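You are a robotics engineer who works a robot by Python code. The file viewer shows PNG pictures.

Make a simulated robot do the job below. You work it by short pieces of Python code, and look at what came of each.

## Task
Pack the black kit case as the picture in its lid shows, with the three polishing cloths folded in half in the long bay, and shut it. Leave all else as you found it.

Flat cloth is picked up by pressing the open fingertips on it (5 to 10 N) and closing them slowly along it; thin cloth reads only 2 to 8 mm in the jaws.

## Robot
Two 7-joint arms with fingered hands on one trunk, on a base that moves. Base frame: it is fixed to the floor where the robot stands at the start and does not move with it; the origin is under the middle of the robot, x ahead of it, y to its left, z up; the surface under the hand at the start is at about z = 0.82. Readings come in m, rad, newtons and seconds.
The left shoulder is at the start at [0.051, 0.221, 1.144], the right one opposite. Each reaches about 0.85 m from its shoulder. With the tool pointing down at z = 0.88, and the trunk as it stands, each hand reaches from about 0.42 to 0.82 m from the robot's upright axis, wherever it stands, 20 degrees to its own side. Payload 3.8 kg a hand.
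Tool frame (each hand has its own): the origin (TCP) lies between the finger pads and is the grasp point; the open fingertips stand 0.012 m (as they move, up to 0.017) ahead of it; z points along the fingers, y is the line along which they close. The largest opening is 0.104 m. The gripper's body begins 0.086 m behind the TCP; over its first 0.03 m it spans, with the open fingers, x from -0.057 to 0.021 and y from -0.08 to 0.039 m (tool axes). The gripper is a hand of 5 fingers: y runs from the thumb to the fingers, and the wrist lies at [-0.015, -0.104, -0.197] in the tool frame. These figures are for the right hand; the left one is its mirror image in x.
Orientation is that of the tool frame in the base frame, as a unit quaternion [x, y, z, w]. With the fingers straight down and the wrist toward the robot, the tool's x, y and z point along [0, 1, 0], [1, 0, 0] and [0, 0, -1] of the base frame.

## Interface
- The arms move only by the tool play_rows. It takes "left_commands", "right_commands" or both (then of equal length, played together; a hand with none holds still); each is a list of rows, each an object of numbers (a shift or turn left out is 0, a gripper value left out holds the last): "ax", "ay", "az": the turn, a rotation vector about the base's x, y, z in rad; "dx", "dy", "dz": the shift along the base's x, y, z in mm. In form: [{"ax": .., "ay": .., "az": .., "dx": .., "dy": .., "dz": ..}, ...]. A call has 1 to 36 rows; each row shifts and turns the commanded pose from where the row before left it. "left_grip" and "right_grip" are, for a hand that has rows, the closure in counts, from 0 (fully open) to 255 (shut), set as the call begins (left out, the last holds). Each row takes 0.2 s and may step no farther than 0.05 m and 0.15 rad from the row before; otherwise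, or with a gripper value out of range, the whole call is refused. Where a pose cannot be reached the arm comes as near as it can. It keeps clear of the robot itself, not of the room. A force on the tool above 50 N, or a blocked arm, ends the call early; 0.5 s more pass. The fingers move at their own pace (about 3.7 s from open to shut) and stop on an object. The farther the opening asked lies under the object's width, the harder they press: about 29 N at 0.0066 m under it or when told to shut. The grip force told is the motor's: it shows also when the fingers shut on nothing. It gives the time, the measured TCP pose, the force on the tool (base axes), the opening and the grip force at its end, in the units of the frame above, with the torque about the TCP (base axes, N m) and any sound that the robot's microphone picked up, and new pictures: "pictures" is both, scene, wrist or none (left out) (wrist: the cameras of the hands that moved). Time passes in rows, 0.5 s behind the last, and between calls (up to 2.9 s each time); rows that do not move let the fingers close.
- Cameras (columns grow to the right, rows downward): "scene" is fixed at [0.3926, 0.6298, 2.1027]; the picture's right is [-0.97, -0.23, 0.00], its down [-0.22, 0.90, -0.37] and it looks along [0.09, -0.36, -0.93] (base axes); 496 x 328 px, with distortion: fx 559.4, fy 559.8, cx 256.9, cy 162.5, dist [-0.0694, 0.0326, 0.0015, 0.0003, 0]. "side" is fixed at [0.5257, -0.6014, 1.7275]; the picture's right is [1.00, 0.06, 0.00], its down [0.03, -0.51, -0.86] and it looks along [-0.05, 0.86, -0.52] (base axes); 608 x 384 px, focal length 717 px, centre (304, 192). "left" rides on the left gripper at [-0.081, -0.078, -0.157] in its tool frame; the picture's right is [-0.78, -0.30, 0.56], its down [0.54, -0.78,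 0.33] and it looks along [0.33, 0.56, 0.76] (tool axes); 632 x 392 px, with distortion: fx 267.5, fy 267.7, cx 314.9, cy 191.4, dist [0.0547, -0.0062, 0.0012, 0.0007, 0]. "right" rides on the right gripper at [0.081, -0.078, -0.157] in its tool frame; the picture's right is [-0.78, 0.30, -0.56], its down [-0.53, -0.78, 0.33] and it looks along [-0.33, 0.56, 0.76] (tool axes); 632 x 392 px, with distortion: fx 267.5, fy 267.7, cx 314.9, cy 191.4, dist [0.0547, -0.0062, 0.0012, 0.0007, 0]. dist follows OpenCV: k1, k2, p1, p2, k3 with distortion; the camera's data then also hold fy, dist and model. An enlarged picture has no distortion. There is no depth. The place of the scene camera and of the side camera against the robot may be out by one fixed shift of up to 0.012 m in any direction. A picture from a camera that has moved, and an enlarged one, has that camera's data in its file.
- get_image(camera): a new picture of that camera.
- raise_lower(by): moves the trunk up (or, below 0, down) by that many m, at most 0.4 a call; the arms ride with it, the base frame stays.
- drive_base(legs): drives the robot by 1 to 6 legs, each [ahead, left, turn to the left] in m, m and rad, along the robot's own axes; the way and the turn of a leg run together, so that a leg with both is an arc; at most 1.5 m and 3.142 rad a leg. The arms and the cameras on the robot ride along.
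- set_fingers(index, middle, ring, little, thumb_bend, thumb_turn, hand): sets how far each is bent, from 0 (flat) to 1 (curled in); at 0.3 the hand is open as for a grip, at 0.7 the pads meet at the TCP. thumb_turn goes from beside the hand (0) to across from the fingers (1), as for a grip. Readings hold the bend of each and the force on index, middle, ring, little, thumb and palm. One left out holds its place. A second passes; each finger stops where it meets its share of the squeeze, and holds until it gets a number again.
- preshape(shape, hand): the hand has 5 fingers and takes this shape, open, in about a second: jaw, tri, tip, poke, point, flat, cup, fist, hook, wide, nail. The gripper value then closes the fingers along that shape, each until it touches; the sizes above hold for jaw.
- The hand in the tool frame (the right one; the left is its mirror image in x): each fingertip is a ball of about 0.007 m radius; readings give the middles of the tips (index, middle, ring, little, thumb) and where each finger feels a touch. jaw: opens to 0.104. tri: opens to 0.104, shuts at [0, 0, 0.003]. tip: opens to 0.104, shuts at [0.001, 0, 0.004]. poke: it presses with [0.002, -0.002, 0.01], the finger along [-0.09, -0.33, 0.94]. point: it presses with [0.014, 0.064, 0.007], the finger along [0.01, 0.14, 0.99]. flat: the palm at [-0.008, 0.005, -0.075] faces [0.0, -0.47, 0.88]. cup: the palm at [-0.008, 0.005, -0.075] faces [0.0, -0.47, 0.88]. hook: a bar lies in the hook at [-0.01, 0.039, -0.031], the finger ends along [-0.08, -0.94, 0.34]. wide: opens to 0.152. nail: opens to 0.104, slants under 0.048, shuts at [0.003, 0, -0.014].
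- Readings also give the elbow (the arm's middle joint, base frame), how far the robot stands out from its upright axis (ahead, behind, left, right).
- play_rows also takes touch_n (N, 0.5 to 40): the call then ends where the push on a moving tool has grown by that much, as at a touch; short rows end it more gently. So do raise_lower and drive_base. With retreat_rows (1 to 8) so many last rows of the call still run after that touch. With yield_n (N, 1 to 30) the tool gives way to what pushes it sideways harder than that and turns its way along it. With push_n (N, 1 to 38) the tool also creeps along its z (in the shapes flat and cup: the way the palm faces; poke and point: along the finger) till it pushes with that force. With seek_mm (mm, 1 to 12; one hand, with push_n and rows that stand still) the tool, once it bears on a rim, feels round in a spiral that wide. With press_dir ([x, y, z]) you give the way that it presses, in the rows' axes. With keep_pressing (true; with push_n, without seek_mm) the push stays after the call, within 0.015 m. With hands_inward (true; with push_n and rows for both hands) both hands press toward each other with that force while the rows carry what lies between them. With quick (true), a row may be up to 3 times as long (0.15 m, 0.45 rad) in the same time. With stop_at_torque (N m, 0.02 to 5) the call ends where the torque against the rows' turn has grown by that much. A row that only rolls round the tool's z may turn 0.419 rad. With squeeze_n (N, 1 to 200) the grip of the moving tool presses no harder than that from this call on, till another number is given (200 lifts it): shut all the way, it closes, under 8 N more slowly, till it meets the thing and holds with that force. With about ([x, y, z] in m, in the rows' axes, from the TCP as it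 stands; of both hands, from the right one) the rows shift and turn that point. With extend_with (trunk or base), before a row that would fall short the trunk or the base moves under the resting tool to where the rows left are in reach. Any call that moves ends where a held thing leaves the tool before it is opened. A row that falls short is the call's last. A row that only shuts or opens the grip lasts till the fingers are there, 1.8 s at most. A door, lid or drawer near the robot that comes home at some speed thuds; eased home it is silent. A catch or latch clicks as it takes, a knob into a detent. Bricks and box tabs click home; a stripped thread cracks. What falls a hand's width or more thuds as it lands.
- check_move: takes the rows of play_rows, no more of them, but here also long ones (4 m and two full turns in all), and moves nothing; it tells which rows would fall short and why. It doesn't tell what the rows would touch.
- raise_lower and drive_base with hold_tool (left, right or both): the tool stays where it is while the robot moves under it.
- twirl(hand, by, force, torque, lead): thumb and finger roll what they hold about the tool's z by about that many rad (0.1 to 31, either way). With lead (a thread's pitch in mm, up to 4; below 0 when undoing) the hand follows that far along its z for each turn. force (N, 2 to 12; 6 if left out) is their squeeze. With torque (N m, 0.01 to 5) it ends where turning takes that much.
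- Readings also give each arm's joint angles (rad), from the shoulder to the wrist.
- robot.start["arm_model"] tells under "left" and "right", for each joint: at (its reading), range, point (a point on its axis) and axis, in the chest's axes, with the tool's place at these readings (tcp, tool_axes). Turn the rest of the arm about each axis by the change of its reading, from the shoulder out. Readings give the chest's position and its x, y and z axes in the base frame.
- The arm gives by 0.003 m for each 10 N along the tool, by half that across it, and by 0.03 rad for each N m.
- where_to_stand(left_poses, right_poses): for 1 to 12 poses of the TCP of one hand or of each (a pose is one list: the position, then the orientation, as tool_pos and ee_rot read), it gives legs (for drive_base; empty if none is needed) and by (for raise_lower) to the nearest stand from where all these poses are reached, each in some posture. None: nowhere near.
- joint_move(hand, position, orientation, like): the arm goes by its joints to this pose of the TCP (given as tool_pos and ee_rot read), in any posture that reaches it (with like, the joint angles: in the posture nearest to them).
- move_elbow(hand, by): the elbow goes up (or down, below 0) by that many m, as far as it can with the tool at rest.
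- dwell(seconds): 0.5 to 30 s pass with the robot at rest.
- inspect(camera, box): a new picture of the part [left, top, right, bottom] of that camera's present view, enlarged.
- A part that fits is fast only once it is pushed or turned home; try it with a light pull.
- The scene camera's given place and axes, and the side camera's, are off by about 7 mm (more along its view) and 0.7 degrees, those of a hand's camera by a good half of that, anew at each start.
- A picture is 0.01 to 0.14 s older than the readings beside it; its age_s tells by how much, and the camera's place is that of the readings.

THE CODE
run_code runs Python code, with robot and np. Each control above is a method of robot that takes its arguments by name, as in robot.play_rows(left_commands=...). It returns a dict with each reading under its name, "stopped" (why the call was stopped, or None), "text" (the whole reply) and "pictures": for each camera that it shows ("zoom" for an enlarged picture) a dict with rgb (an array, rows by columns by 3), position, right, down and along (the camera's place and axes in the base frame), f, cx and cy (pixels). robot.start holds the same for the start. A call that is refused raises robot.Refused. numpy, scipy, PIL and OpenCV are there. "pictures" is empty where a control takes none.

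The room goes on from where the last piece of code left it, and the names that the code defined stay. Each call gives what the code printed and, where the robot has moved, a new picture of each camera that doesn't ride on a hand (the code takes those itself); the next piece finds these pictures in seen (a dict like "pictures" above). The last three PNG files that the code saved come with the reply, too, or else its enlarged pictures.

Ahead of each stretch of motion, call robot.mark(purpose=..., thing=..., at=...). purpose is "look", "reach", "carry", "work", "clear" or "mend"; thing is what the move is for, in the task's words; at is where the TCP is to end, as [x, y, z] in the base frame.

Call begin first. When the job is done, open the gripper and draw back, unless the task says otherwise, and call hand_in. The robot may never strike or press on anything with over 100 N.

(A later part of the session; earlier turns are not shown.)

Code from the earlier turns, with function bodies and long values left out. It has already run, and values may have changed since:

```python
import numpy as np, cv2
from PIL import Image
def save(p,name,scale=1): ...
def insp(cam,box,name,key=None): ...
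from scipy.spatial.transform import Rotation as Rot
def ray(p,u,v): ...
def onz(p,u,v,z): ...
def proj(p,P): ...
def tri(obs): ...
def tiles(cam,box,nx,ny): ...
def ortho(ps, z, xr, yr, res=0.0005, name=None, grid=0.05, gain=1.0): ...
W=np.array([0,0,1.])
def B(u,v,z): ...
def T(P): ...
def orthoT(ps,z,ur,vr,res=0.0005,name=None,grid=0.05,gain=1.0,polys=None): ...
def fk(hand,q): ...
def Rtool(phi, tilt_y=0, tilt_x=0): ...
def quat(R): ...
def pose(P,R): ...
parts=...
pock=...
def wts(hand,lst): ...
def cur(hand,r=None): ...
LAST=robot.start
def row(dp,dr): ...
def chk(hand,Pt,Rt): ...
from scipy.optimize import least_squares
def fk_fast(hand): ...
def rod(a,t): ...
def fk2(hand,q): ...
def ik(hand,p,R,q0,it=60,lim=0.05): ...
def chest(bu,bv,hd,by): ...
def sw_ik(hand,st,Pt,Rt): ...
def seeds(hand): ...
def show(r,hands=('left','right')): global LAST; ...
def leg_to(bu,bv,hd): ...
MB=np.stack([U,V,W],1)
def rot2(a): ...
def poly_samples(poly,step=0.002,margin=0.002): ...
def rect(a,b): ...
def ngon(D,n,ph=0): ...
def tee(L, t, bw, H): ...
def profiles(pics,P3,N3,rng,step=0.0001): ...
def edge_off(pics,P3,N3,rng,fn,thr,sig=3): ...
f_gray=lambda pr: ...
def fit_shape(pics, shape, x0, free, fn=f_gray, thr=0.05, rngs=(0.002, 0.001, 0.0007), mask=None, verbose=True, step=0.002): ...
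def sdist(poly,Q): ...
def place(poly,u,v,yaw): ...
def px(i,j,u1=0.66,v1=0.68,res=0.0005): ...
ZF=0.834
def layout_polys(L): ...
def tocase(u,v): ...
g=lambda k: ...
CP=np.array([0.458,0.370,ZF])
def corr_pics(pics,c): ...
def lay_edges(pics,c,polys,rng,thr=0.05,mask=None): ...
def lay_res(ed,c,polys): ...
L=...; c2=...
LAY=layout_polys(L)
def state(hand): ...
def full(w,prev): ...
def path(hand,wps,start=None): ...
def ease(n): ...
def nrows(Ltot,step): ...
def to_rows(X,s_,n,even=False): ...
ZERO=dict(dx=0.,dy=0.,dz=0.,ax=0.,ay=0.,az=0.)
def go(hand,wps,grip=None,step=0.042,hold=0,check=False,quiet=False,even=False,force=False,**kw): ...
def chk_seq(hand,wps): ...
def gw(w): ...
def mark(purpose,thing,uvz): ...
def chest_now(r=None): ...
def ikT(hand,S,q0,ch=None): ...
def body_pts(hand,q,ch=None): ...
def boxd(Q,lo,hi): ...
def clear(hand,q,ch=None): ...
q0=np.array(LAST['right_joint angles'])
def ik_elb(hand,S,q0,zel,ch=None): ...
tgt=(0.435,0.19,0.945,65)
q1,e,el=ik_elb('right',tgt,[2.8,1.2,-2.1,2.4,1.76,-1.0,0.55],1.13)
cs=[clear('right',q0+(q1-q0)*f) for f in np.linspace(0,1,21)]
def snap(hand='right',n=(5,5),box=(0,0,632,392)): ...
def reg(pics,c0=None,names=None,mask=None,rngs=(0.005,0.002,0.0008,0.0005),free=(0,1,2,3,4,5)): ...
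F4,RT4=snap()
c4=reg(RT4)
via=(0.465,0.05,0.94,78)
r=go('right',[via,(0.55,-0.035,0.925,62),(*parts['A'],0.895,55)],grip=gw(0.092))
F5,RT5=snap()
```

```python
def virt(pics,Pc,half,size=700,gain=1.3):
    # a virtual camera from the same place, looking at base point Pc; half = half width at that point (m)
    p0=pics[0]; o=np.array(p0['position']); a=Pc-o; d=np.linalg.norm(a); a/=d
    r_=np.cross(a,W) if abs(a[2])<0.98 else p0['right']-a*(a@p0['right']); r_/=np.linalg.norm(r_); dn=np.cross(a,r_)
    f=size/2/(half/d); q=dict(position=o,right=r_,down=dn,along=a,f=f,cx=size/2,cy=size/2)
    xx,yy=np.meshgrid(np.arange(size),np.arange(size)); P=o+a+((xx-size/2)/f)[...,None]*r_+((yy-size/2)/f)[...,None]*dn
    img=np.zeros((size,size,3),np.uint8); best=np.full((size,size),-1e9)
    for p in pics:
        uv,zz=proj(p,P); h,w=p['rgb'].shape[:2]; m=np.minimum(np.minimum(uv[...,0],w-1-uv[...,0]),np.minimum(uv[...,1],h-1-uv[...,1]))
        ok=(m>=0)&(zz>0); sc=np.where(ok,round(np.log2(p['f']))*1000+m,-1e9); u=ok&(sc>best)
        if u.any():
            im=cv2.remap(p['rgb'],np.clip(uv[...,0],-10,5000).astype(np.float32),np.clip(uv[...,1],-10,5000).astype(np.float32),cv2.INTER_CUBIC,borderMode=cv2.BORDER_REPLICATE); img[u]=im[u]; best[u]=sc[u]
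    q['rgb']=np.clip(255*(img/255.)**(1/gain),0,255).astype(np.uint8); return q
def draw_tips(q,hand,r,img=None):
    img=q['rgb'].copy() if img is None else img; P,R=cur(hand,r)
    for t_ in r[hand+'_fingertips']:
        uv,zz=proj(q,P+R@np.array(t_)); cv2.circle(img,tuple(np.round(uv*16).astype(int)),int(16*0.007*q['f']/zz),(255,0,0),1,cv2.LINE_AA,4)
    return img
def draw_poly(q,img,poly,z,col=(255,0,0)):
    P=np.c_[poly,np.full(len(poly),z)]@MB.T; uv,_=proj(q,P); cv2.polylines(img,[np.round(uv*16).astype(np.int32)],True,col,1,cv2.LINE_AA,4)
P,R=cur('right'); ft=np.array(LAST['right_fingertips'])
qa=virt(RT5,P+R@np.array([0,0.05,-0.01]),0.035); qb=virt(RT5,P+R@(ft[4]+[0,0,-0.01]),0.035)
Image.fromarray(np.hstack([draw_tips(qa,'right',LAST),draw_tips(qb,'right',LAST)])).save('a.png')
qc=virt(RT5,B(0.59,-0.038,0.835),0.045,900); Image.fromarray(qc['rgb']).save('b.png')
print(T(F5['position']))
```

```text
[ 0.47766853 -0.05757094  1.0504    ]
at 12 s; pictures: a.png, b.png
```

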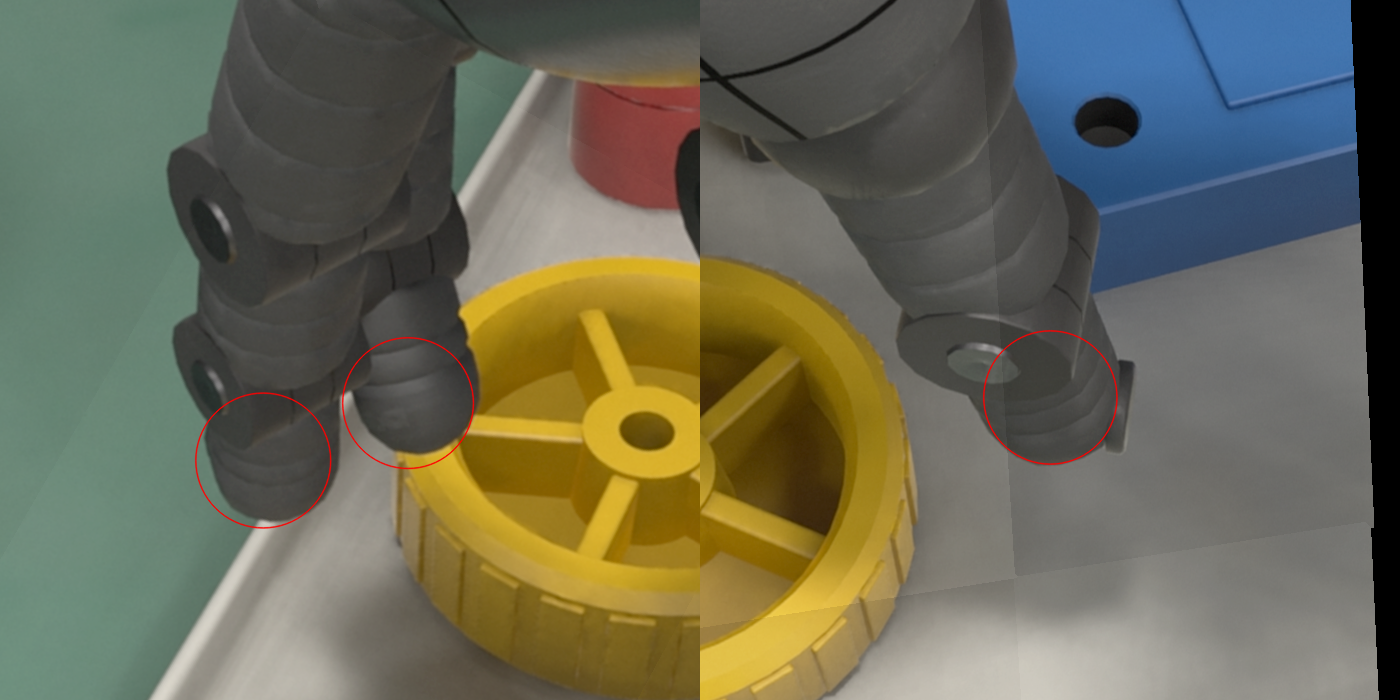

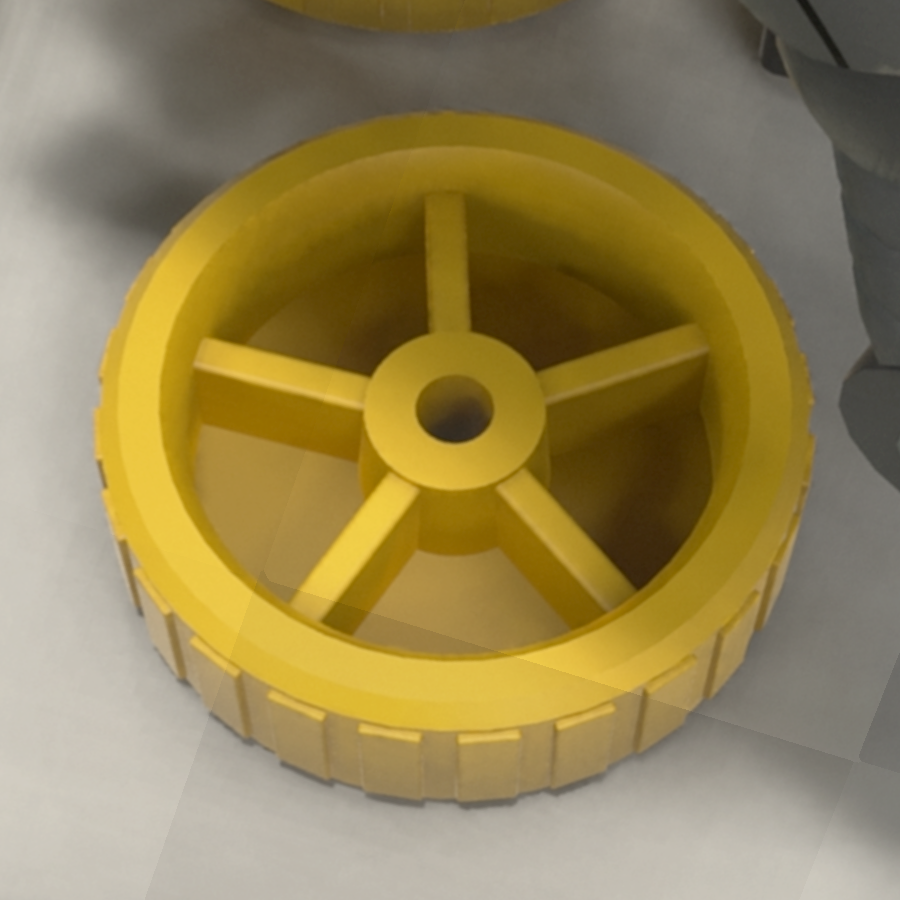

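```python
def grip(hand,g=255,n=1,**kw):
    r=robot.play_rows(**{hand+'_commands':[ZERO]*n,hand+'_grip':int(g)},**kw); show(r,(hand,)); print('tips',r[hand+'_fingertips']); return r
r=go('right',[(0.5905,-0.039,0.841,55)],step=0.02)
r=grip('right',255,squeeze_n=15)
F6,RT6=snap(); st6=LAST
P,R=cur('right')
q=virt(RT6,P,0.07,900); Image.fromarray(draw_tips(q,'right',LAST)).save('a.png')
```

```text
t 13.4 stopped None base [-0.019, 0.0988, 0.7]
right uvz [ 0.5912 -0.0388  0.8412] phi 55.0 zax [ 0. -0. -1.] F [0.3, 0.1, 0.4] w 0.0936 gf 0.0 elb [ 0.28 -0.33  0.99] q [ 2.36  1.87 -1.95  2.08  1.65 -1.09 -0.26] ff [0.0, 0.1, 0.0, 0.1, 0.0, 0.1]
extra {"right joints allow a turn about the tool's z of": [2.967, -2.967]}
t 15.5 stopped None base [-0.019, 0.0988, 0.7]
right uvz [ 0.5911 -0.0389  0.8412] phi 55.0 zax [ 0. -0. -1.] F [0.4, 0.3, 0.5] w 0.0622 gf 14.6 elb [ 0.28 -0.33  0.99] q [ 2.36  1.87 -1.95  2.08  1.65 -1.1  -0.26] ff [6.9, 6.8, 0.1, 0.0, 13.6, 0.0]
extra {'left_mean force': [-0.15, 0.19, 0.12], 'right_mean force': [0.28, 0.21, 0.38], 'right_touch': [[0.0077, 0.0295, 0.0044], [-0.0076, 0.0313, 0.0045], None, None, [0.0015, -0.0367, 0.003]], "right joints allow a turn about the tool's z of": [2.967, -2.967]}
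tips [[0.0083, 0.0349, 0.0039], [-0.0081, 0.0354, 0.0038], [-0.0252, -0.0072, -0.0604], [-0.0363, -0.0079, -0.0677], [-0.0002, -0.0416, 0.0039]]
at 16 s; pictures: scene, side, a.png
```

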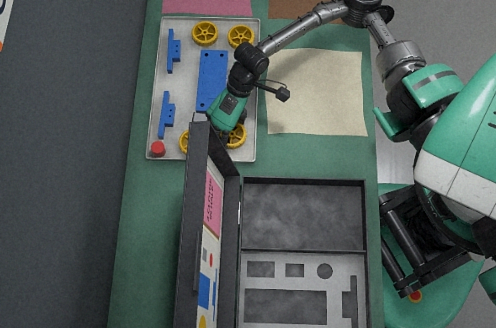

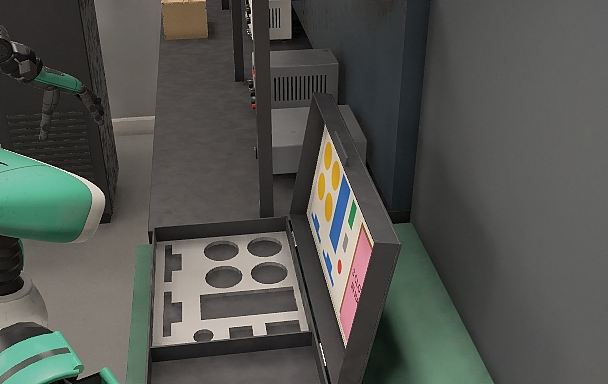

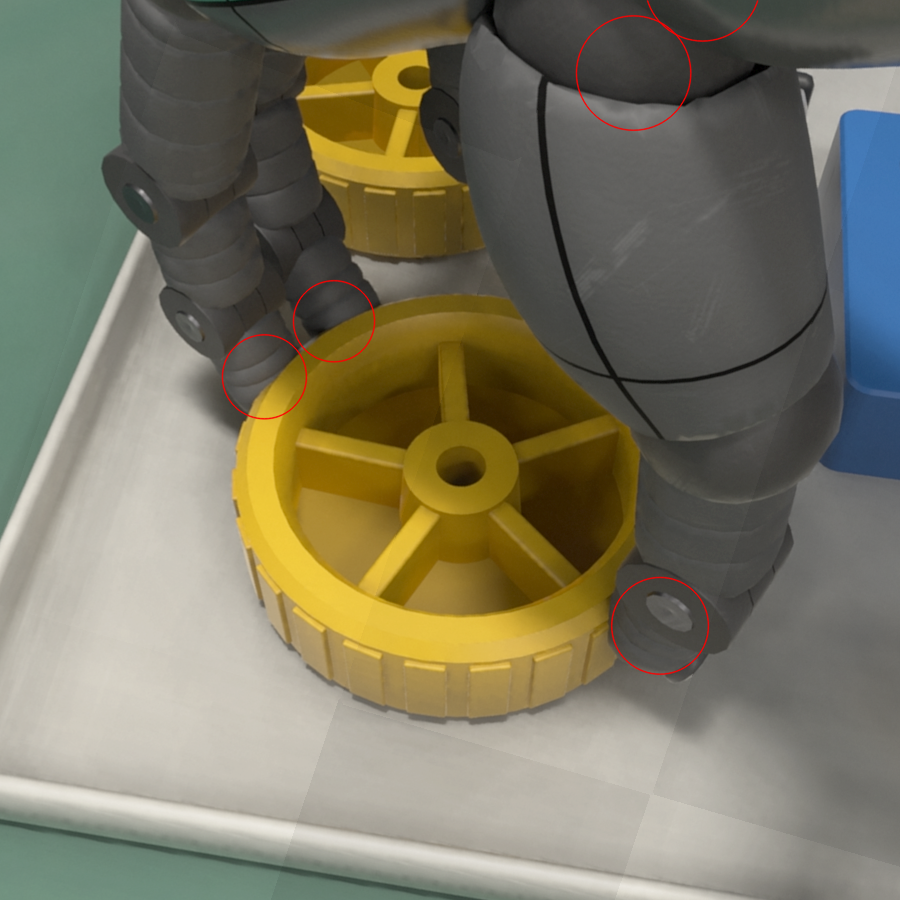

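```python
def cn(pr): return pr/(pr.sum(-1,keepdims=True)+30)
COL={'yellow':lambda pr:-(cn(pr)[...,0]+cn(pr)[...,1]-2*cn(pr)[...,2]),'blue':lambda pr:-2*(cn(pr)[...,2]-cn(pr)[...,0]),
     'green':lambda pr:-(2*cn(pr)[...,1]-cn(pr)[...,0]-cn(pr)[...,2]),'red':lambda pr:-(2*cn(pr)[...,0]-cn(pr)[...,1]-cn(pr)[...,2])}
def fit_prism(pics,shape,x0,free,col,rngs=(0.003,0.0015,0.0008),thr=0.12,step=0.001,prior=None):
    # shape(x)-> poly, z_top, z_bottom ; silhouette edges only
    x=np.array(x0,float); free=list(free); cam=T(pics[0]['position']); fn=COL[col] if isinstance(col,str) else col
    for rng in rngs:
        poly,zt,zb=shape(x); P,N=poly_samples(poly,step,0.0015); top=((P-cam[:2])*N).sum(1)>0
        P3=np.c_[P,np.where(top,zt,zb)]; N3=np.c_[N,np.zeros(len(P))]
        off,ok,b=edge_off(pics,P3,N3,rng,fn,thr); E=(P3+off[:,None]*N3)[ok]; tp=top[ok]
        def res(y):
            xx=x.copy(); xx[free]=y; pl,zt,zb=shape(xx); z=np.where(tp,zt,zb)
            Q=(cam+(E-cam)*((z-cam[2])/(E[:,2]-cam[2]))[:,None])[:,:2]; r=sdist(pl,Q)*1000
            return r if prior is None else np.r_[r,prior(xx)]
        sol=least_squares(res,x[free],loss='cauchy',f_scale=max(0.2,rng*200),x_scale=np.where(np.array(free)==2,1,0.001)); x[free]=sol.x
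    rr=np.abs(sol.fun); print('fit n',len(rr),'/',len(P),'top',tp.sum(),'med %.2f inl %.2f'%(np.median(rr),(rr<0.5).mean()),np.round(x,4))
    return x
def overlay(pics,shape,x,name,half=0.055,extra=None,size=900,gain=1.4):
    poly,zt,zb=shape(x); c=poly.mean(0); q=virt(pics,B(c[0],c[1],(zt+zb)/2),half,size,gain); img=q['rgb'].copy()
    draw_poly(q,img,poly,zt,(255,0,0)); draw_poly(q,img,poly,zb,(0,255,255))
    for pl,z in (extra or []): draw_poly(q,img,pl,z,(0,255,0))
    if name: Image.fromarray(img).save(name)
    return img
# x = u,v,yaw,z_bottom,dims...
wheel=lambda x:(place(ngon(x[4],48),x[0],x[1],0),x[3]+0.0205,x[3]+0.001)
x5=fit_prism(RT5,wheel,[0.5905,-0.0385,0,0.821,0.07],[0,1,4],'yellow')
x6=fit_prism(RT6,wheel,[0.589,-0.041,0,0.821,0.07],[0,1,4],'yellow')
x5b=fit_prism(RT5,wheel,x5,[0,1,3,4],'yellow')
Image.fromarray(np.hstack([overlay(RT5,wheel,x5,None,0.045,size=700),overlay(RT6,wheel,x6,None,0.045,size=700)])).save('a.png')
def to_tool(hand,pt,r=None):
    P,R=cur(hand,r); return R.T@(B(*pt)-P)
print('in tool',to_tool('right',(x6[0],x6[1],x6[3])))
# finger joints from the last picture
def on_toolx(q,u,v,xx,hand='right'):
    P,R=cur(hand); o,d=ray(q,u,v); o=R.T@(o-P); d=R.T@d; return (o+d*(xx-o[0])/d[0]).round(4)
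print('PIP',on_toolx(q,139,203,0.017),'DIP',on_toolx(q,188,325,0.016),'thumb IP',on_toolx(q,668,611,0.009),'ring PIP',on_toolx(q,447,130,-0.018))
```

```text
fit n 47 / 48 top 29 med 0.24 inl 0.79 [ 0.5922 -0.0381  0.      0.821   0.0692]
fit n 31 / 48 top 16 med 0.18 inl 0.77 [ 0.5896 -0.0404  0.      0.821   0.0688]
fit n 94 / 96 top 56 med 0.10 inl 0.89 [ 0.6209 -0.0331  0.      0.7669  0.0886]
in tool [ 0.00042222 -0.00211607  0.02020239]
PIP [ 0.017   0.0445 -0.0345] DIP [ 0.016   0.0415 -0.0101] thumb IP [ 0.009  -0.0463 -0.0187] ring PIP [-0.018   0.0175 -0.0418]
at 16 s; pictures: a.png
```

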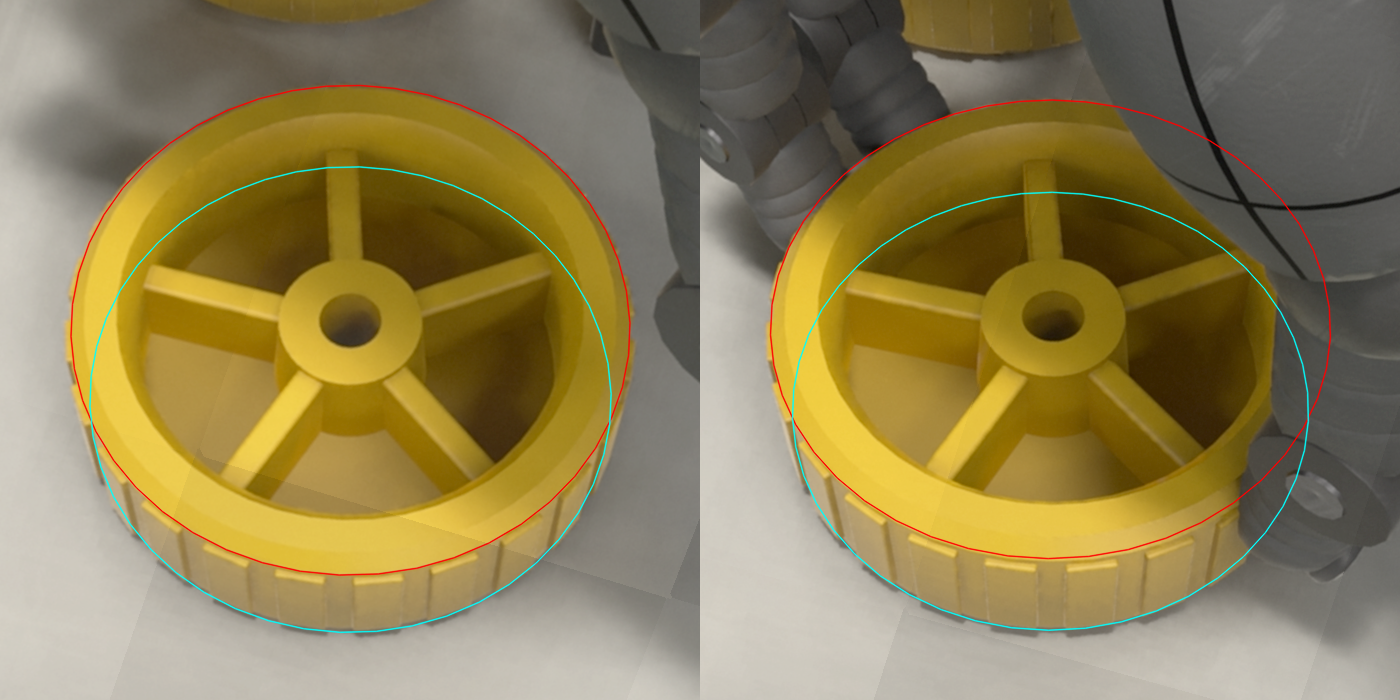

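```python
def case_to_robot(p,c):
    return Rot.from_rotvec(c[:3]).as_matrix().T@(np.asarray(p)-CP-c[3:6])+CP
PC={'W2':(L[13],L[14]),'W1':(L[13]+L[15],L[14]),'W4':(L[13],L[14]+L[16]),'W3':(L[13]+L[15],L[14]+L[16]),'plate':(L[0],L[1]),'green':(L[5],L[4]),'motor':(L[8],L[4]),'red':(L[11],L[4]),'p1':(L[18],L[19]),'p2':(L[18],L[20])}
def tcp_for(pt_case,inhand,c,phi,ty=0,tx=0):
    return case_to_robot(pt_case,c)-T(Rtool(phi,ty,tx)@inhand)
inh=to_tool('right',(x6[0],x6[1],x6[3]))
t_=tcp_for((*PC['W3'],ZF+0.012),inh,c4,47); print(t_)
mark('carry','wheel',t_-[0,0,0.02])
r=go('right',[(0.589,-0.039,0.875,55),(0.55,-0.03,0.92,62),(0.465,0.06,0.93,80),(0.485,0.38,0.925,62),(t_[0]-0.003,t_[1]-0.008,0.905,48),(*t_,47)])
print(r['right_fingertips'])
F7,RT7=snap(); st7=LAST; save(F7,'r.png',2)
c7=reg(RT7,c4,names=[k for k in LAY if k!='W3'])
pc=corr_pics(RT7,c7)
def robot_to_case(p,c): return Rot.from_rotvec(c[:3]).as_matrix()@(np.asarray(p)-CP)+CP+c[3:6]
def held(hand,inh,c):
    P,R=cur(hand); return robot_to_case(T(P+R@inh),c)
h=held('right',inh,c7); print('pred',h,PC['W3'])
x7=fit_prism(pc,wheel,[h[0],h[1],0,h[2],0.0688],[0,1],'yellow')
_=overlay(pc,wheel,x7,'a.png',0.08,extra=[(p,ZF) for p in LAY.values()])
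```

```text
[0.5102841  0.55324787 0.86522277]
t 20.4 stopped None base [-0.019, 0.0988, 0.7]
right uvz [0.5096 0.5533 0.865 ] phi 46.9 zax [ 0.  0. -1.] F [0.6, 0.6, -0.1] w 0.0604 gf 15.5 elb [0.41 0.14 1.07] q [ 2.03 -0.13 -1.74  0.93  1.35 -1.05  0.85] ff [7.0, 6.8, 0.1, 0.1, 13.5, 0.1]
extra {'right_touch': [[0.0078, 0.0304, 0.0042], [-0.007, 0.0308, 0.0039], None, None, [0.0007, -0.0358, 0.0016]], "right joints allow a turn about the tool's z of": [0.524, -0.873]}
[[0.0083, 0.0349, 0.0039], [-0.0081, 0.0354, 0.0038], [-0.0247, -0.0037, -0.0647], [-0.0373, -0.0061, -0.0714], [-0.0002, -0.0416, 0.0039]]
reg n 110 med 0.04 inl 0.95 [ 0.27 -0.93  0.62] [-1.6 -1.7  1.8]
pred [0.50403039 0.55097158 0.84819769] (np.float64(0.5078634956607528), np.float64(0.549520965057299))
fit n 26 / 48 top 12 med 0.16 inl 0.88 [0.504  0.5512 0.     0.8482 0.0688]
at 20 s; pictures: scene, side, r.png, a.png
```

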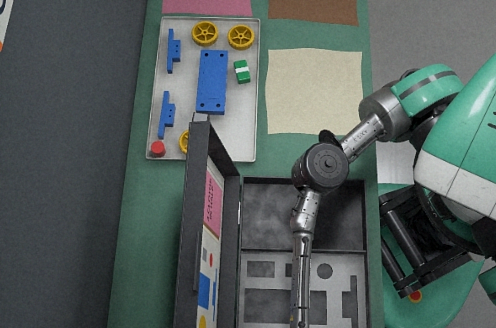

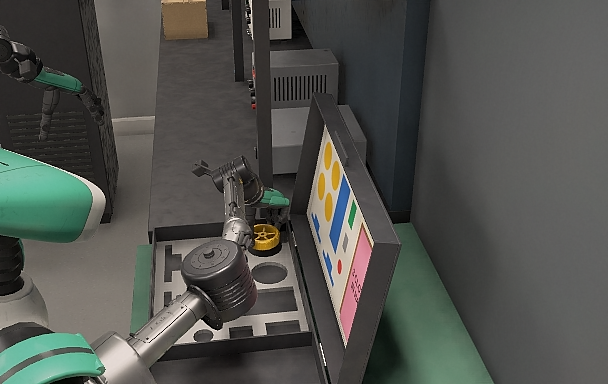

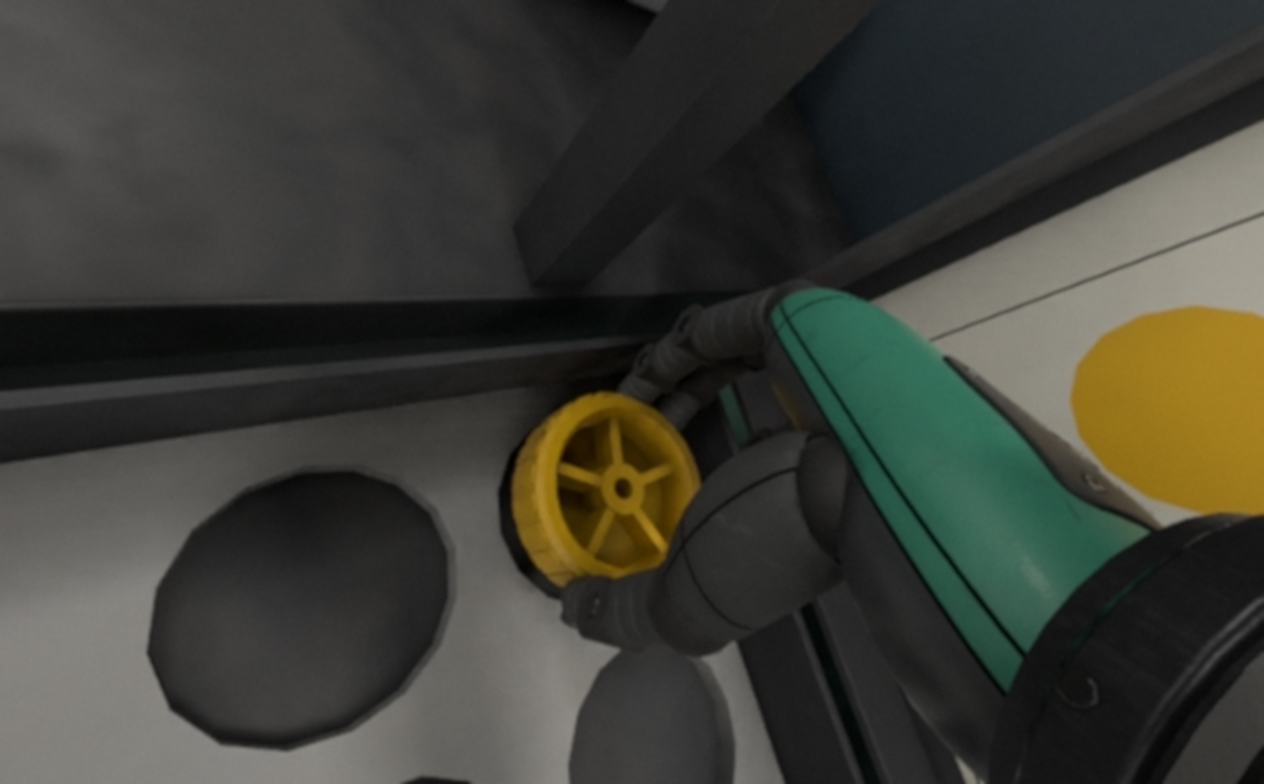

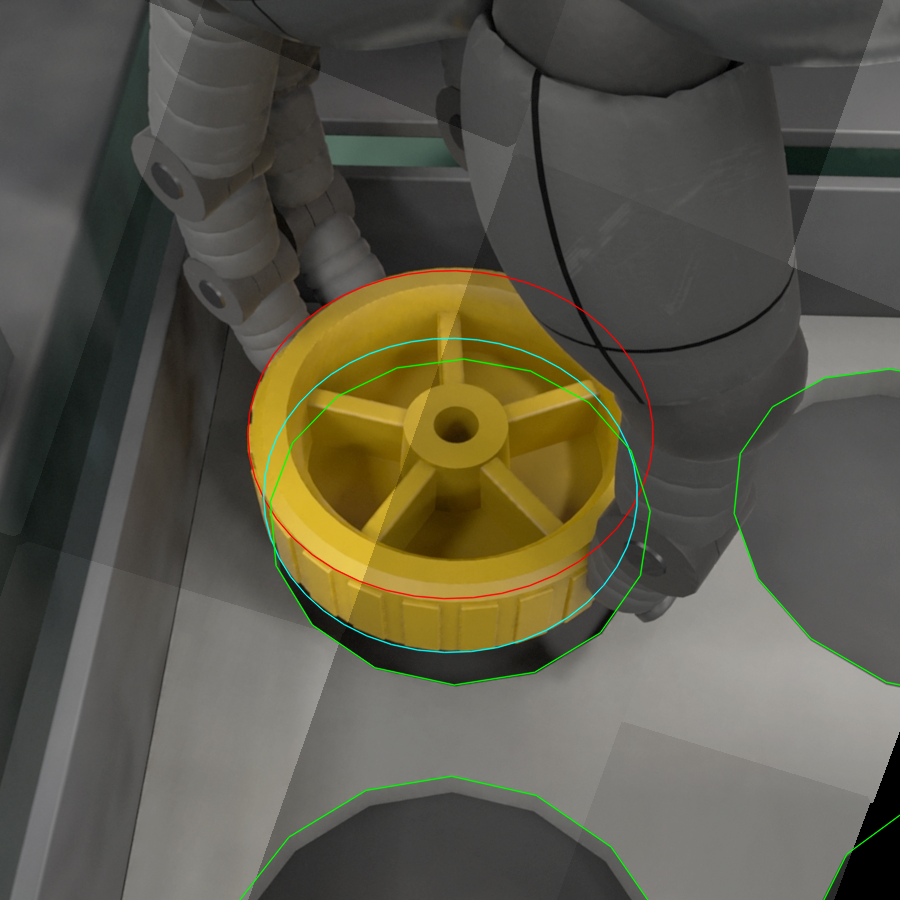

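```python
def tool_view(pics,r,hand='right',pt=(0,0,0.005),half=0.05,size=700):
    P,R=cur(hand,r); pp=[]
    for p in pics:
        q=dict(p); F=Rtool(0)@R.T; q['position']=F@(p['position']-P)
        for k in ('right','down','along'): q[k]=F@p[k]
        pp.append(q)
    return virt(pp,Rtool(0)@np.array(pt),half,size)['rgb']
a=tool_view(RT6,st6); b=tool_view(RT7,st7)
e=cv2.Canny(cv2.GaussianBlur(a,(0,0),1.2),15,40); b2=b.copy(); b2[e>0]=(255,0,0)
Image.fromarray(np.hstack([a,b2])).save('a.png')
```

```text
at 20 s; pictures: a.png
```

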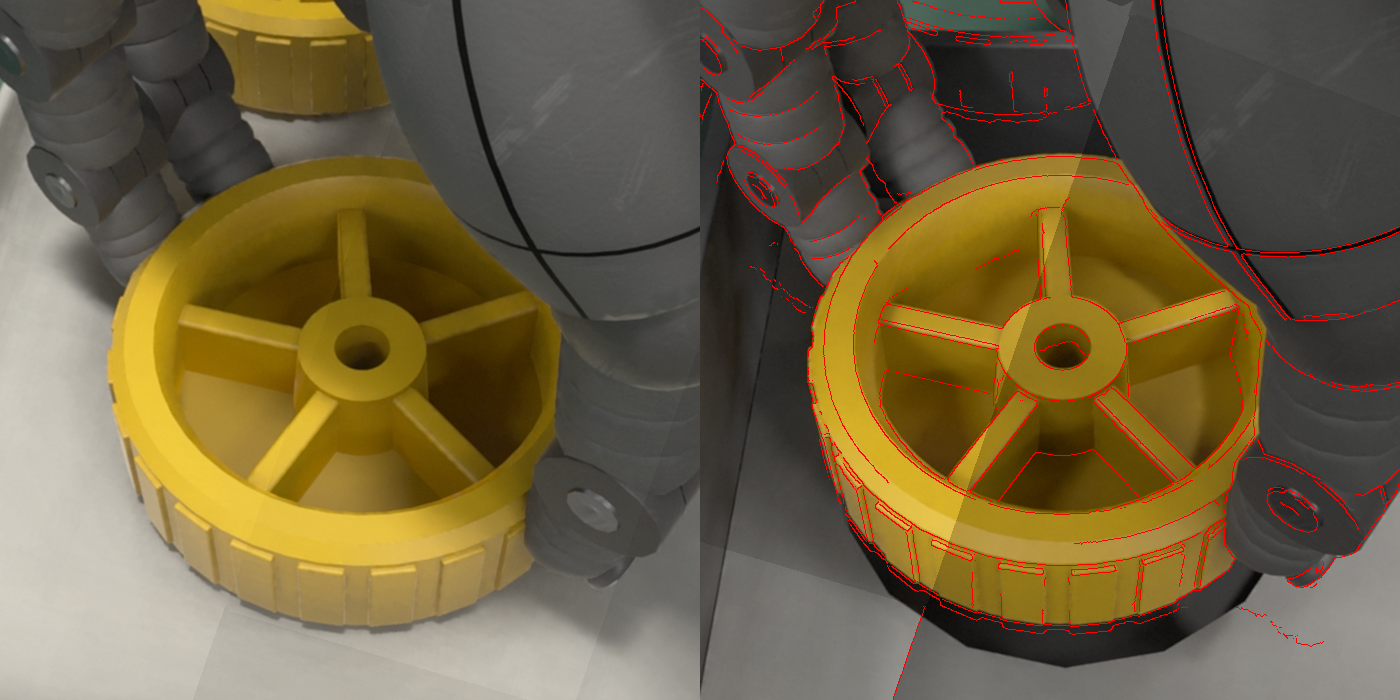

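```python
def lower(hand,duv,dz,dyaw=0,first=0.005,step=0.005,touch=3,about=None,**kw):
    rows=[row(B(duv[0],duv[1],-first),W*np.radians(dyaw))]; rest=dz-first; n=int(np.ceil(rest/step))
    rows+=[row(W*(-rest/n),np.zeros(3))]*n
    z0=cur(hand)[0][2]
    if about is not None: kw['about']=[float(a) for a in about]
    r=robot.play_rows(**{hand+'_commands':rows},touch_n=touch,**kw); show(r,(hand,)); print('sank',round(z0-cur(hand)[0][2],4)); return r
d=np.array(PC['W3'])-x7[:2]; d=rot2(-0.6)@d; print(d)
r=lower('right',d,0.0235)
F8,RT8=snap(); c8=reg(RT8,c7,names=[k for k in LAY if k!='W3']); pc=corr_pics(RT8,c8); h=held('right',inh,c8); print(h)
x8=fit_prism(pc,wheel,[h[0],h[1],0,h[2],0.0688],[0,1],'yellow')
_=overlay(pc,wheel,x8,'a.png',0.07,extra=[(p,ZF) for p in LAY.values()])
```

```text
[ 0.00387057 -0.0017422 ]
t 22.0 stopped None base [-0.019, 0.0988, 0.7]
right uvz [0.5138 0.5516 0.8425] phi 46.9 zax [ 0.  0. -1.] F [-0.4, 0.4, 0.4] w 0.0604 gf 15.1 elb [0.41 0.14 1.04] q [ 1.92 -0.11 -1.63  0.93  1.2  -1.07  0.84] ff [6.9, 7.4, 0.1, 0.0, 14.5, 0.0]
extra {'right_touch': [[0.0081, 0.0298, 0.0043], [-0.0075, 0.0313, 0.0039], None, None, [0.0014, -0.0376, 0.0034]], "right joints allow a turn about the tool's z of": [0.524, -0.873]}
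sank 0.0225
reg n 116 med 0.03 inl 0.94 [ 0.21 -0.81  0.65] [-1.8 -1.7  2.1]
[0.50835635 0.54941697 0.82581976]
fit n 28 / 48 top 15 med 0.15 inl 0.89 [0.5086 0.5496 0.     0.8258 0.0688]
at 22 s; pictures: scene, side, a.png
```

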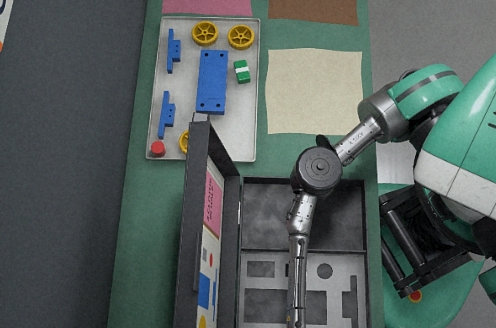

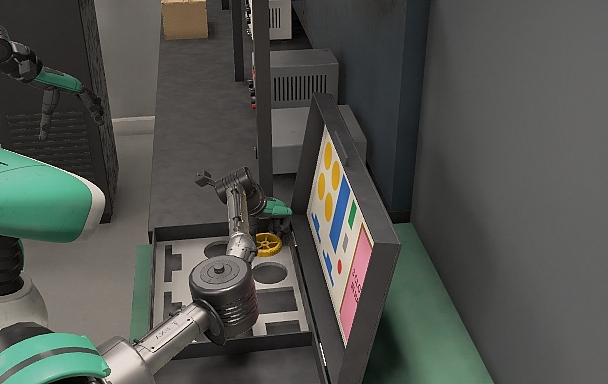

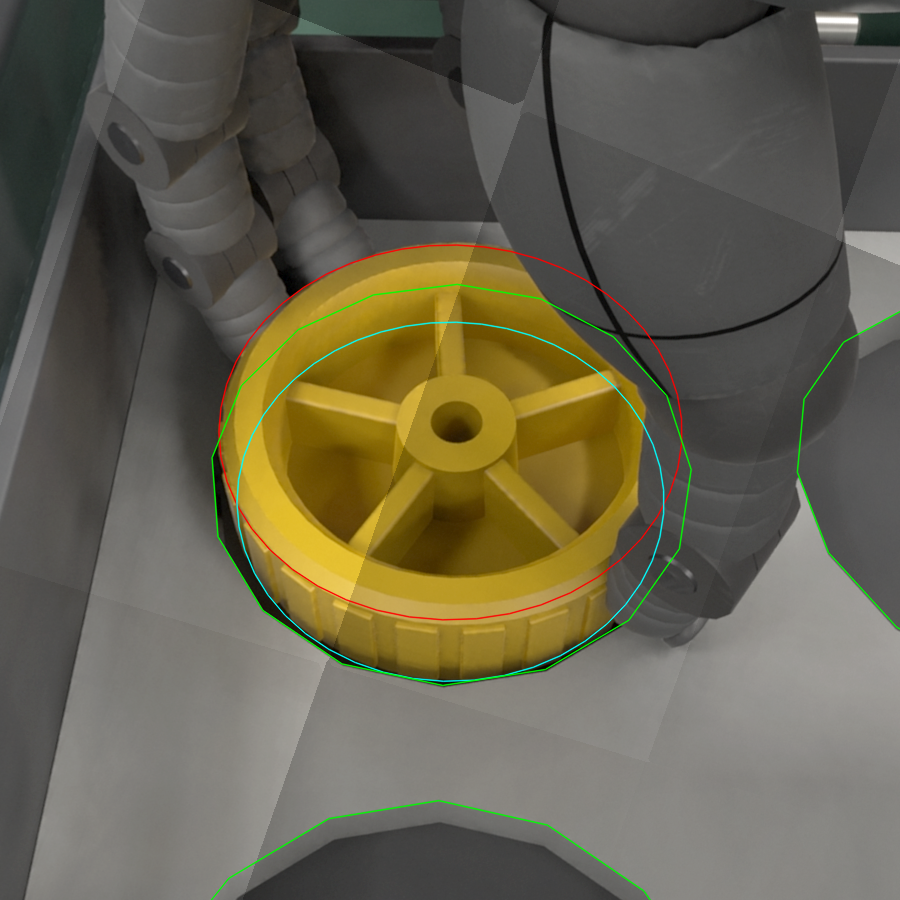

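```python
def tool_shift(hand,v):
    P,R=cur(hand); return T(P+R@np.array(v))
s_=state('right'); mark('clear','wheel',s_[:3]+[0,0,0.06])
r=grip('right',gw(0.072))
up=tool_shift('right',(0,-0.002,-0.02)); up2=tool_shift('right',(0,-0.004,-0.045))
r=go('right',[up,up2],step=0.025)
FA,RTA=snap(n=(3,2),box=(100,100,500,392)); q=virt(RTA,B(*PC['W3'],0.84),0.07,700); Image.fromarray(q['rgb']).save('b.png')
Bw=(0.681,-0.018)
mark('reach','wheel',(*Bw,0.841))
r=go('right',[(0.49,0.48,0.92,55),(0.465,0.07,0.925,78),(0.57,-0.04,0.915,50),(*Bw,0.885,28)],grip=gw(0.084))
F5,RT5=snap(); x5=fit_prism(RT5,wheel,[*Bw,0,0.821,0.069],[0,1],'yellow'); _=overlay(RT5,wheel,x5,'a.png',0.08)
```

```text
t 23.4 stopped None base [-0.0191, 0.0987, 0.7]
right uvz [0.5123 0.5514 0.8427] phi 47.1 zax [ 0.    0.01 -1.  ] F [-3.1, -1.5, 0.1] w 0.0708 gf 0.1 elb [0.41 0.14 1.04] q [ 1.92 -0.11 -1.64  0.94  1.2  -1.07  0.84] ff [0.0, 3.8, 0.0, 0.0, 0.0, 0.0]
extra {'left_mean force': [-0.1, 0.09, 0.25], 'right_mean force': [-1.56, -0.64, 0.02], 'right_touch': [None, [-0.0141, 0.0619, -0.0242], None, None, None], "right joints allow a turn about the tool's z of": [0.524, -0.873]}
tips [[0.0093, 0.0396, 0.0042], [-0.0079, 0.0415, 0.0028], [-0.0247, -0.0037, -0.0647], [-0.0373, -0.0061, -0.0714], [0.0003, -0.0448, 0.003]]
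t 24.3 stopped None base [-0.019, 0.0988, 0.698]
right uvz [0.511  0.5485 0.8876] phi 46.9 zax [ 0.    0.01 -1.  ] F [0.4, 0.3, 0.2] w 0.073 gf 0.1 elb [0.41 0.13 1.06] q [ 1.98 -0.1  -1.57  0.95  1.22 -1.15  0.81] ff [0.1, 0.0, 0.0, 0.1, 0.0, 0.0]
extra {"right joints allow a turn about the tool's z of": [0.524, -0.873]}
t 29.1 stopped None base [-0.019, 0.0988, 0.7]
right uvz [ 0.6812 -0.0179  0.8853] phi 27.9 zax [-0. -0. -1.] F [0.3, 0.1, 0.3] w 0.0836 gf 0.1 elb [ 0.35 -0.29  1.03] q [ 1.78  1.57 -1.34  1.88  1.4  -1.11  0.36] ff [0.1, 0.0, 0.0, 0.0, 0.1, 0.0]
extra {"right joints allow a turn about the tool's z of": [2.967, -2.094]}
fit n 39 / 48 top 20 med 0.13 inl 0.95 [ 0.6843 -0.0203  0.      0.821   0.069 ]
at 29 s; pictures: scene, side, b.png, a.png
```

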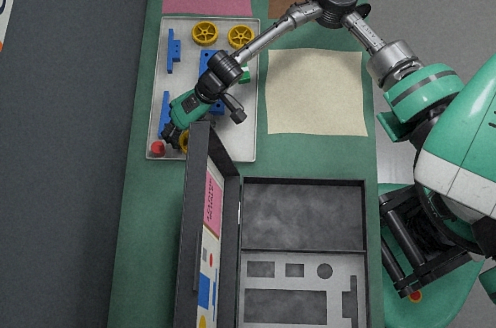

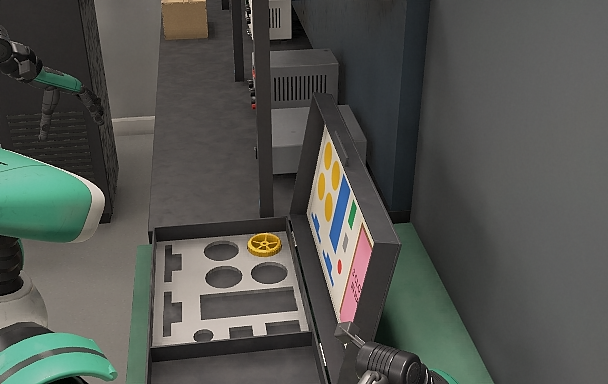

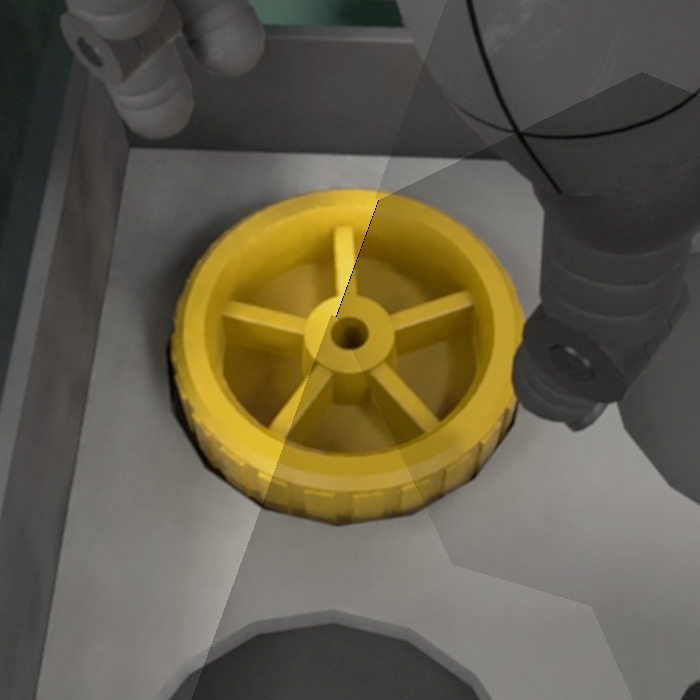

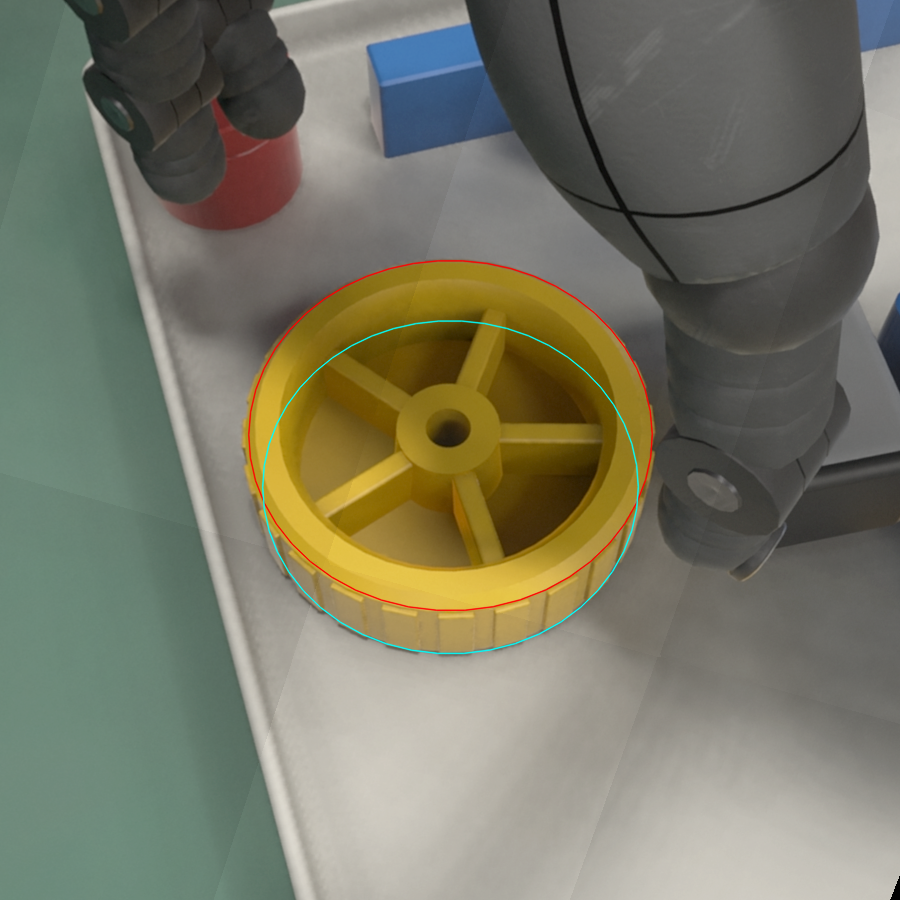

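```python
def pick_wheel(x5,phi):
    global RT6,st6,inh,x6
    r=go('right',[(x5[0]-0.0005,x5[1],0.841,phi)],step=0.02)
    r=grip('right',255,squeeze_n=15)
    F6,RT6=snap(); st6=LAST
    g=tool_shift('right',(0,-0.002,0.02)); x6=fit_prism(RT6,wheel,[g[0],g[1],0,0.821,0.0688],[0,1],'yellow'); inh=to_tool('right',(x6[0],x6[1],x6[3])); print('in hand',inh)
    return r
def hover_check(name,shape,col,x0,free,c0,half=0.08,names=None,yaw0=0):
    global RT7,c7,x7,st7
    F7,RT7=snap(); st7=LAST
    c7=reg(RT7,c0,names=names or [k for k in LAY if k!=name and k not in DONE],rngs=(0.006,0.004,0.002,0.0008,0.0005)); pc=corr_pics(RT7,c7)
    h=held('right',inh,c7); print('pred',h.round(4),'target',np.round(PC[name],4))
    x=np.array(x0,float); x[0],x[1],x[3]=h; x[2]=yaw0
    x7=fit_prism(pc,shape,x,free,col)
    _=overlay(pc,shape,x7,'a.png',half,extra=[(p,ZF) for p in LAY.values()])
DONE=['W3']
r=pick_wheel(x5,28)
assert 0.055<r['right_gripper_width']<0.07
cg=(c4+c8)/2; t_=tcp_for((*PC['W1'],ZF+0.012),inh,c8,62); print(t_)
mark('carry','wheel',t_-[0,0,0.02])
r=go('right',[(x5[0]-0.003,x5[1]-0.002,0.875,28),(0.57,-0.04,0.915,52),(0.465,0.07,0.93,80),(0.485,0.33,0.925,70),(t_[0]-0.003,t_[1]-0.008,0.90,63),(*t_,62)])
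hover_check('W1',wheel,'yellow',x6,[0,1],c8)
```

```text
t 30.3 stopped None base [-0.019, 0.0988, 0.7]
right uvz [ 0.6842 -0.0211  0.8405] phi 27.9 zax [-0.  0. -1.] F [-0.1, 0.3, 0.2] w 0.0836 gf 0.0 elb [ 0.35 -0.3   1.03] q [ 1.7   1.58 -1.38  1.88  1.36 -0.98  0.37] ff [0.0, 0.0, 0.0, 0.1, 0.0, 0.0]
extra {"right joints allow a turn about the tool's z of": [2.967, -2.967]}
t 32.0 stopped None base [-0.019, 0.0988, 0.7]
right uvz [ 0.6841 -0.0209  0.8405] phi 27.9 zax [-0.  0. -1.] F [-0.1, 0.2, 0.1] w 0.0614 gf 14.4 elb [ 0.35 -0.3   1.03] q [ 1.7   1.58 -1.38  1.88  1.36 -0.98  0.37] ff [6.9, 7.5, 0.0, 0.0, 14.1, 0.1]
extra {'left_mean force': [-0.28, 0.0, 0.12], 'right_mean force': [0.01, 0.34, 0.11], 'right_touch': [[0.0064, 0.0351, 0.004], [-0.0081, 0.0327, 0.0038], None, None, [-0.0012, -0.034, 0.0026]], "right joints allow a turn about the tool's z of": [2.967, -2.967]}
tips [[0.0086, 0.0399, 0.0034], [-0.0094, 0.037, 0.0032], [-0.0239, -0.0071, -0.0597], [-0.036, -0.007, -0.0663], [0.0001, -0.0391, 0.0026]]
fit n 32 / 48 top 17 med 0.22 inl 0.88 [ 0.6852 -0.0197  0.      0.821   0.0688]
in hand [0.00051728 0.00154949 0.01949967]
[0.51055371 0.4573047  0.86232352]
t 36.8 stopped None base [-0.019, 0.0988, 0.7]
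right uvz [0.5097 0.4574 0.8623] phi 62.1 zax [-0.  0. -1.] F [0.7, 0.4, -0.2] w 0.0608 gf 14.4 elb [0.47 0.03 1.05] q [ 1.93  0.31 -1.57  1.46  1.26 -1.06  0.66] ff [6.1, 8.1, 0.0, 0.0, 14.0, 0.0]
extra {'right_touch': [[0.0072, 0.0351, 0.0045], [-0.0086, 0.0331, 0.0038], None, None, [-0.0005, -0.0343, 0.0026]], "right joints allow a turn about the tool's z of": [1.745, -1.396]}
reg n 253 med 0.05 inl 0.93 [-0.01  0.03  0.73] [-1.6 -1.7  2.6]
pred [0.5073 0.458  0.8453] target [0.5079 0.4578]
fit n 29 / 48 top 14 med 0.26 inl 0.86 [0.5072 0.4579 0.     0.8453 0.0688]
at 37 s; pictures: scene, side, a.png
```

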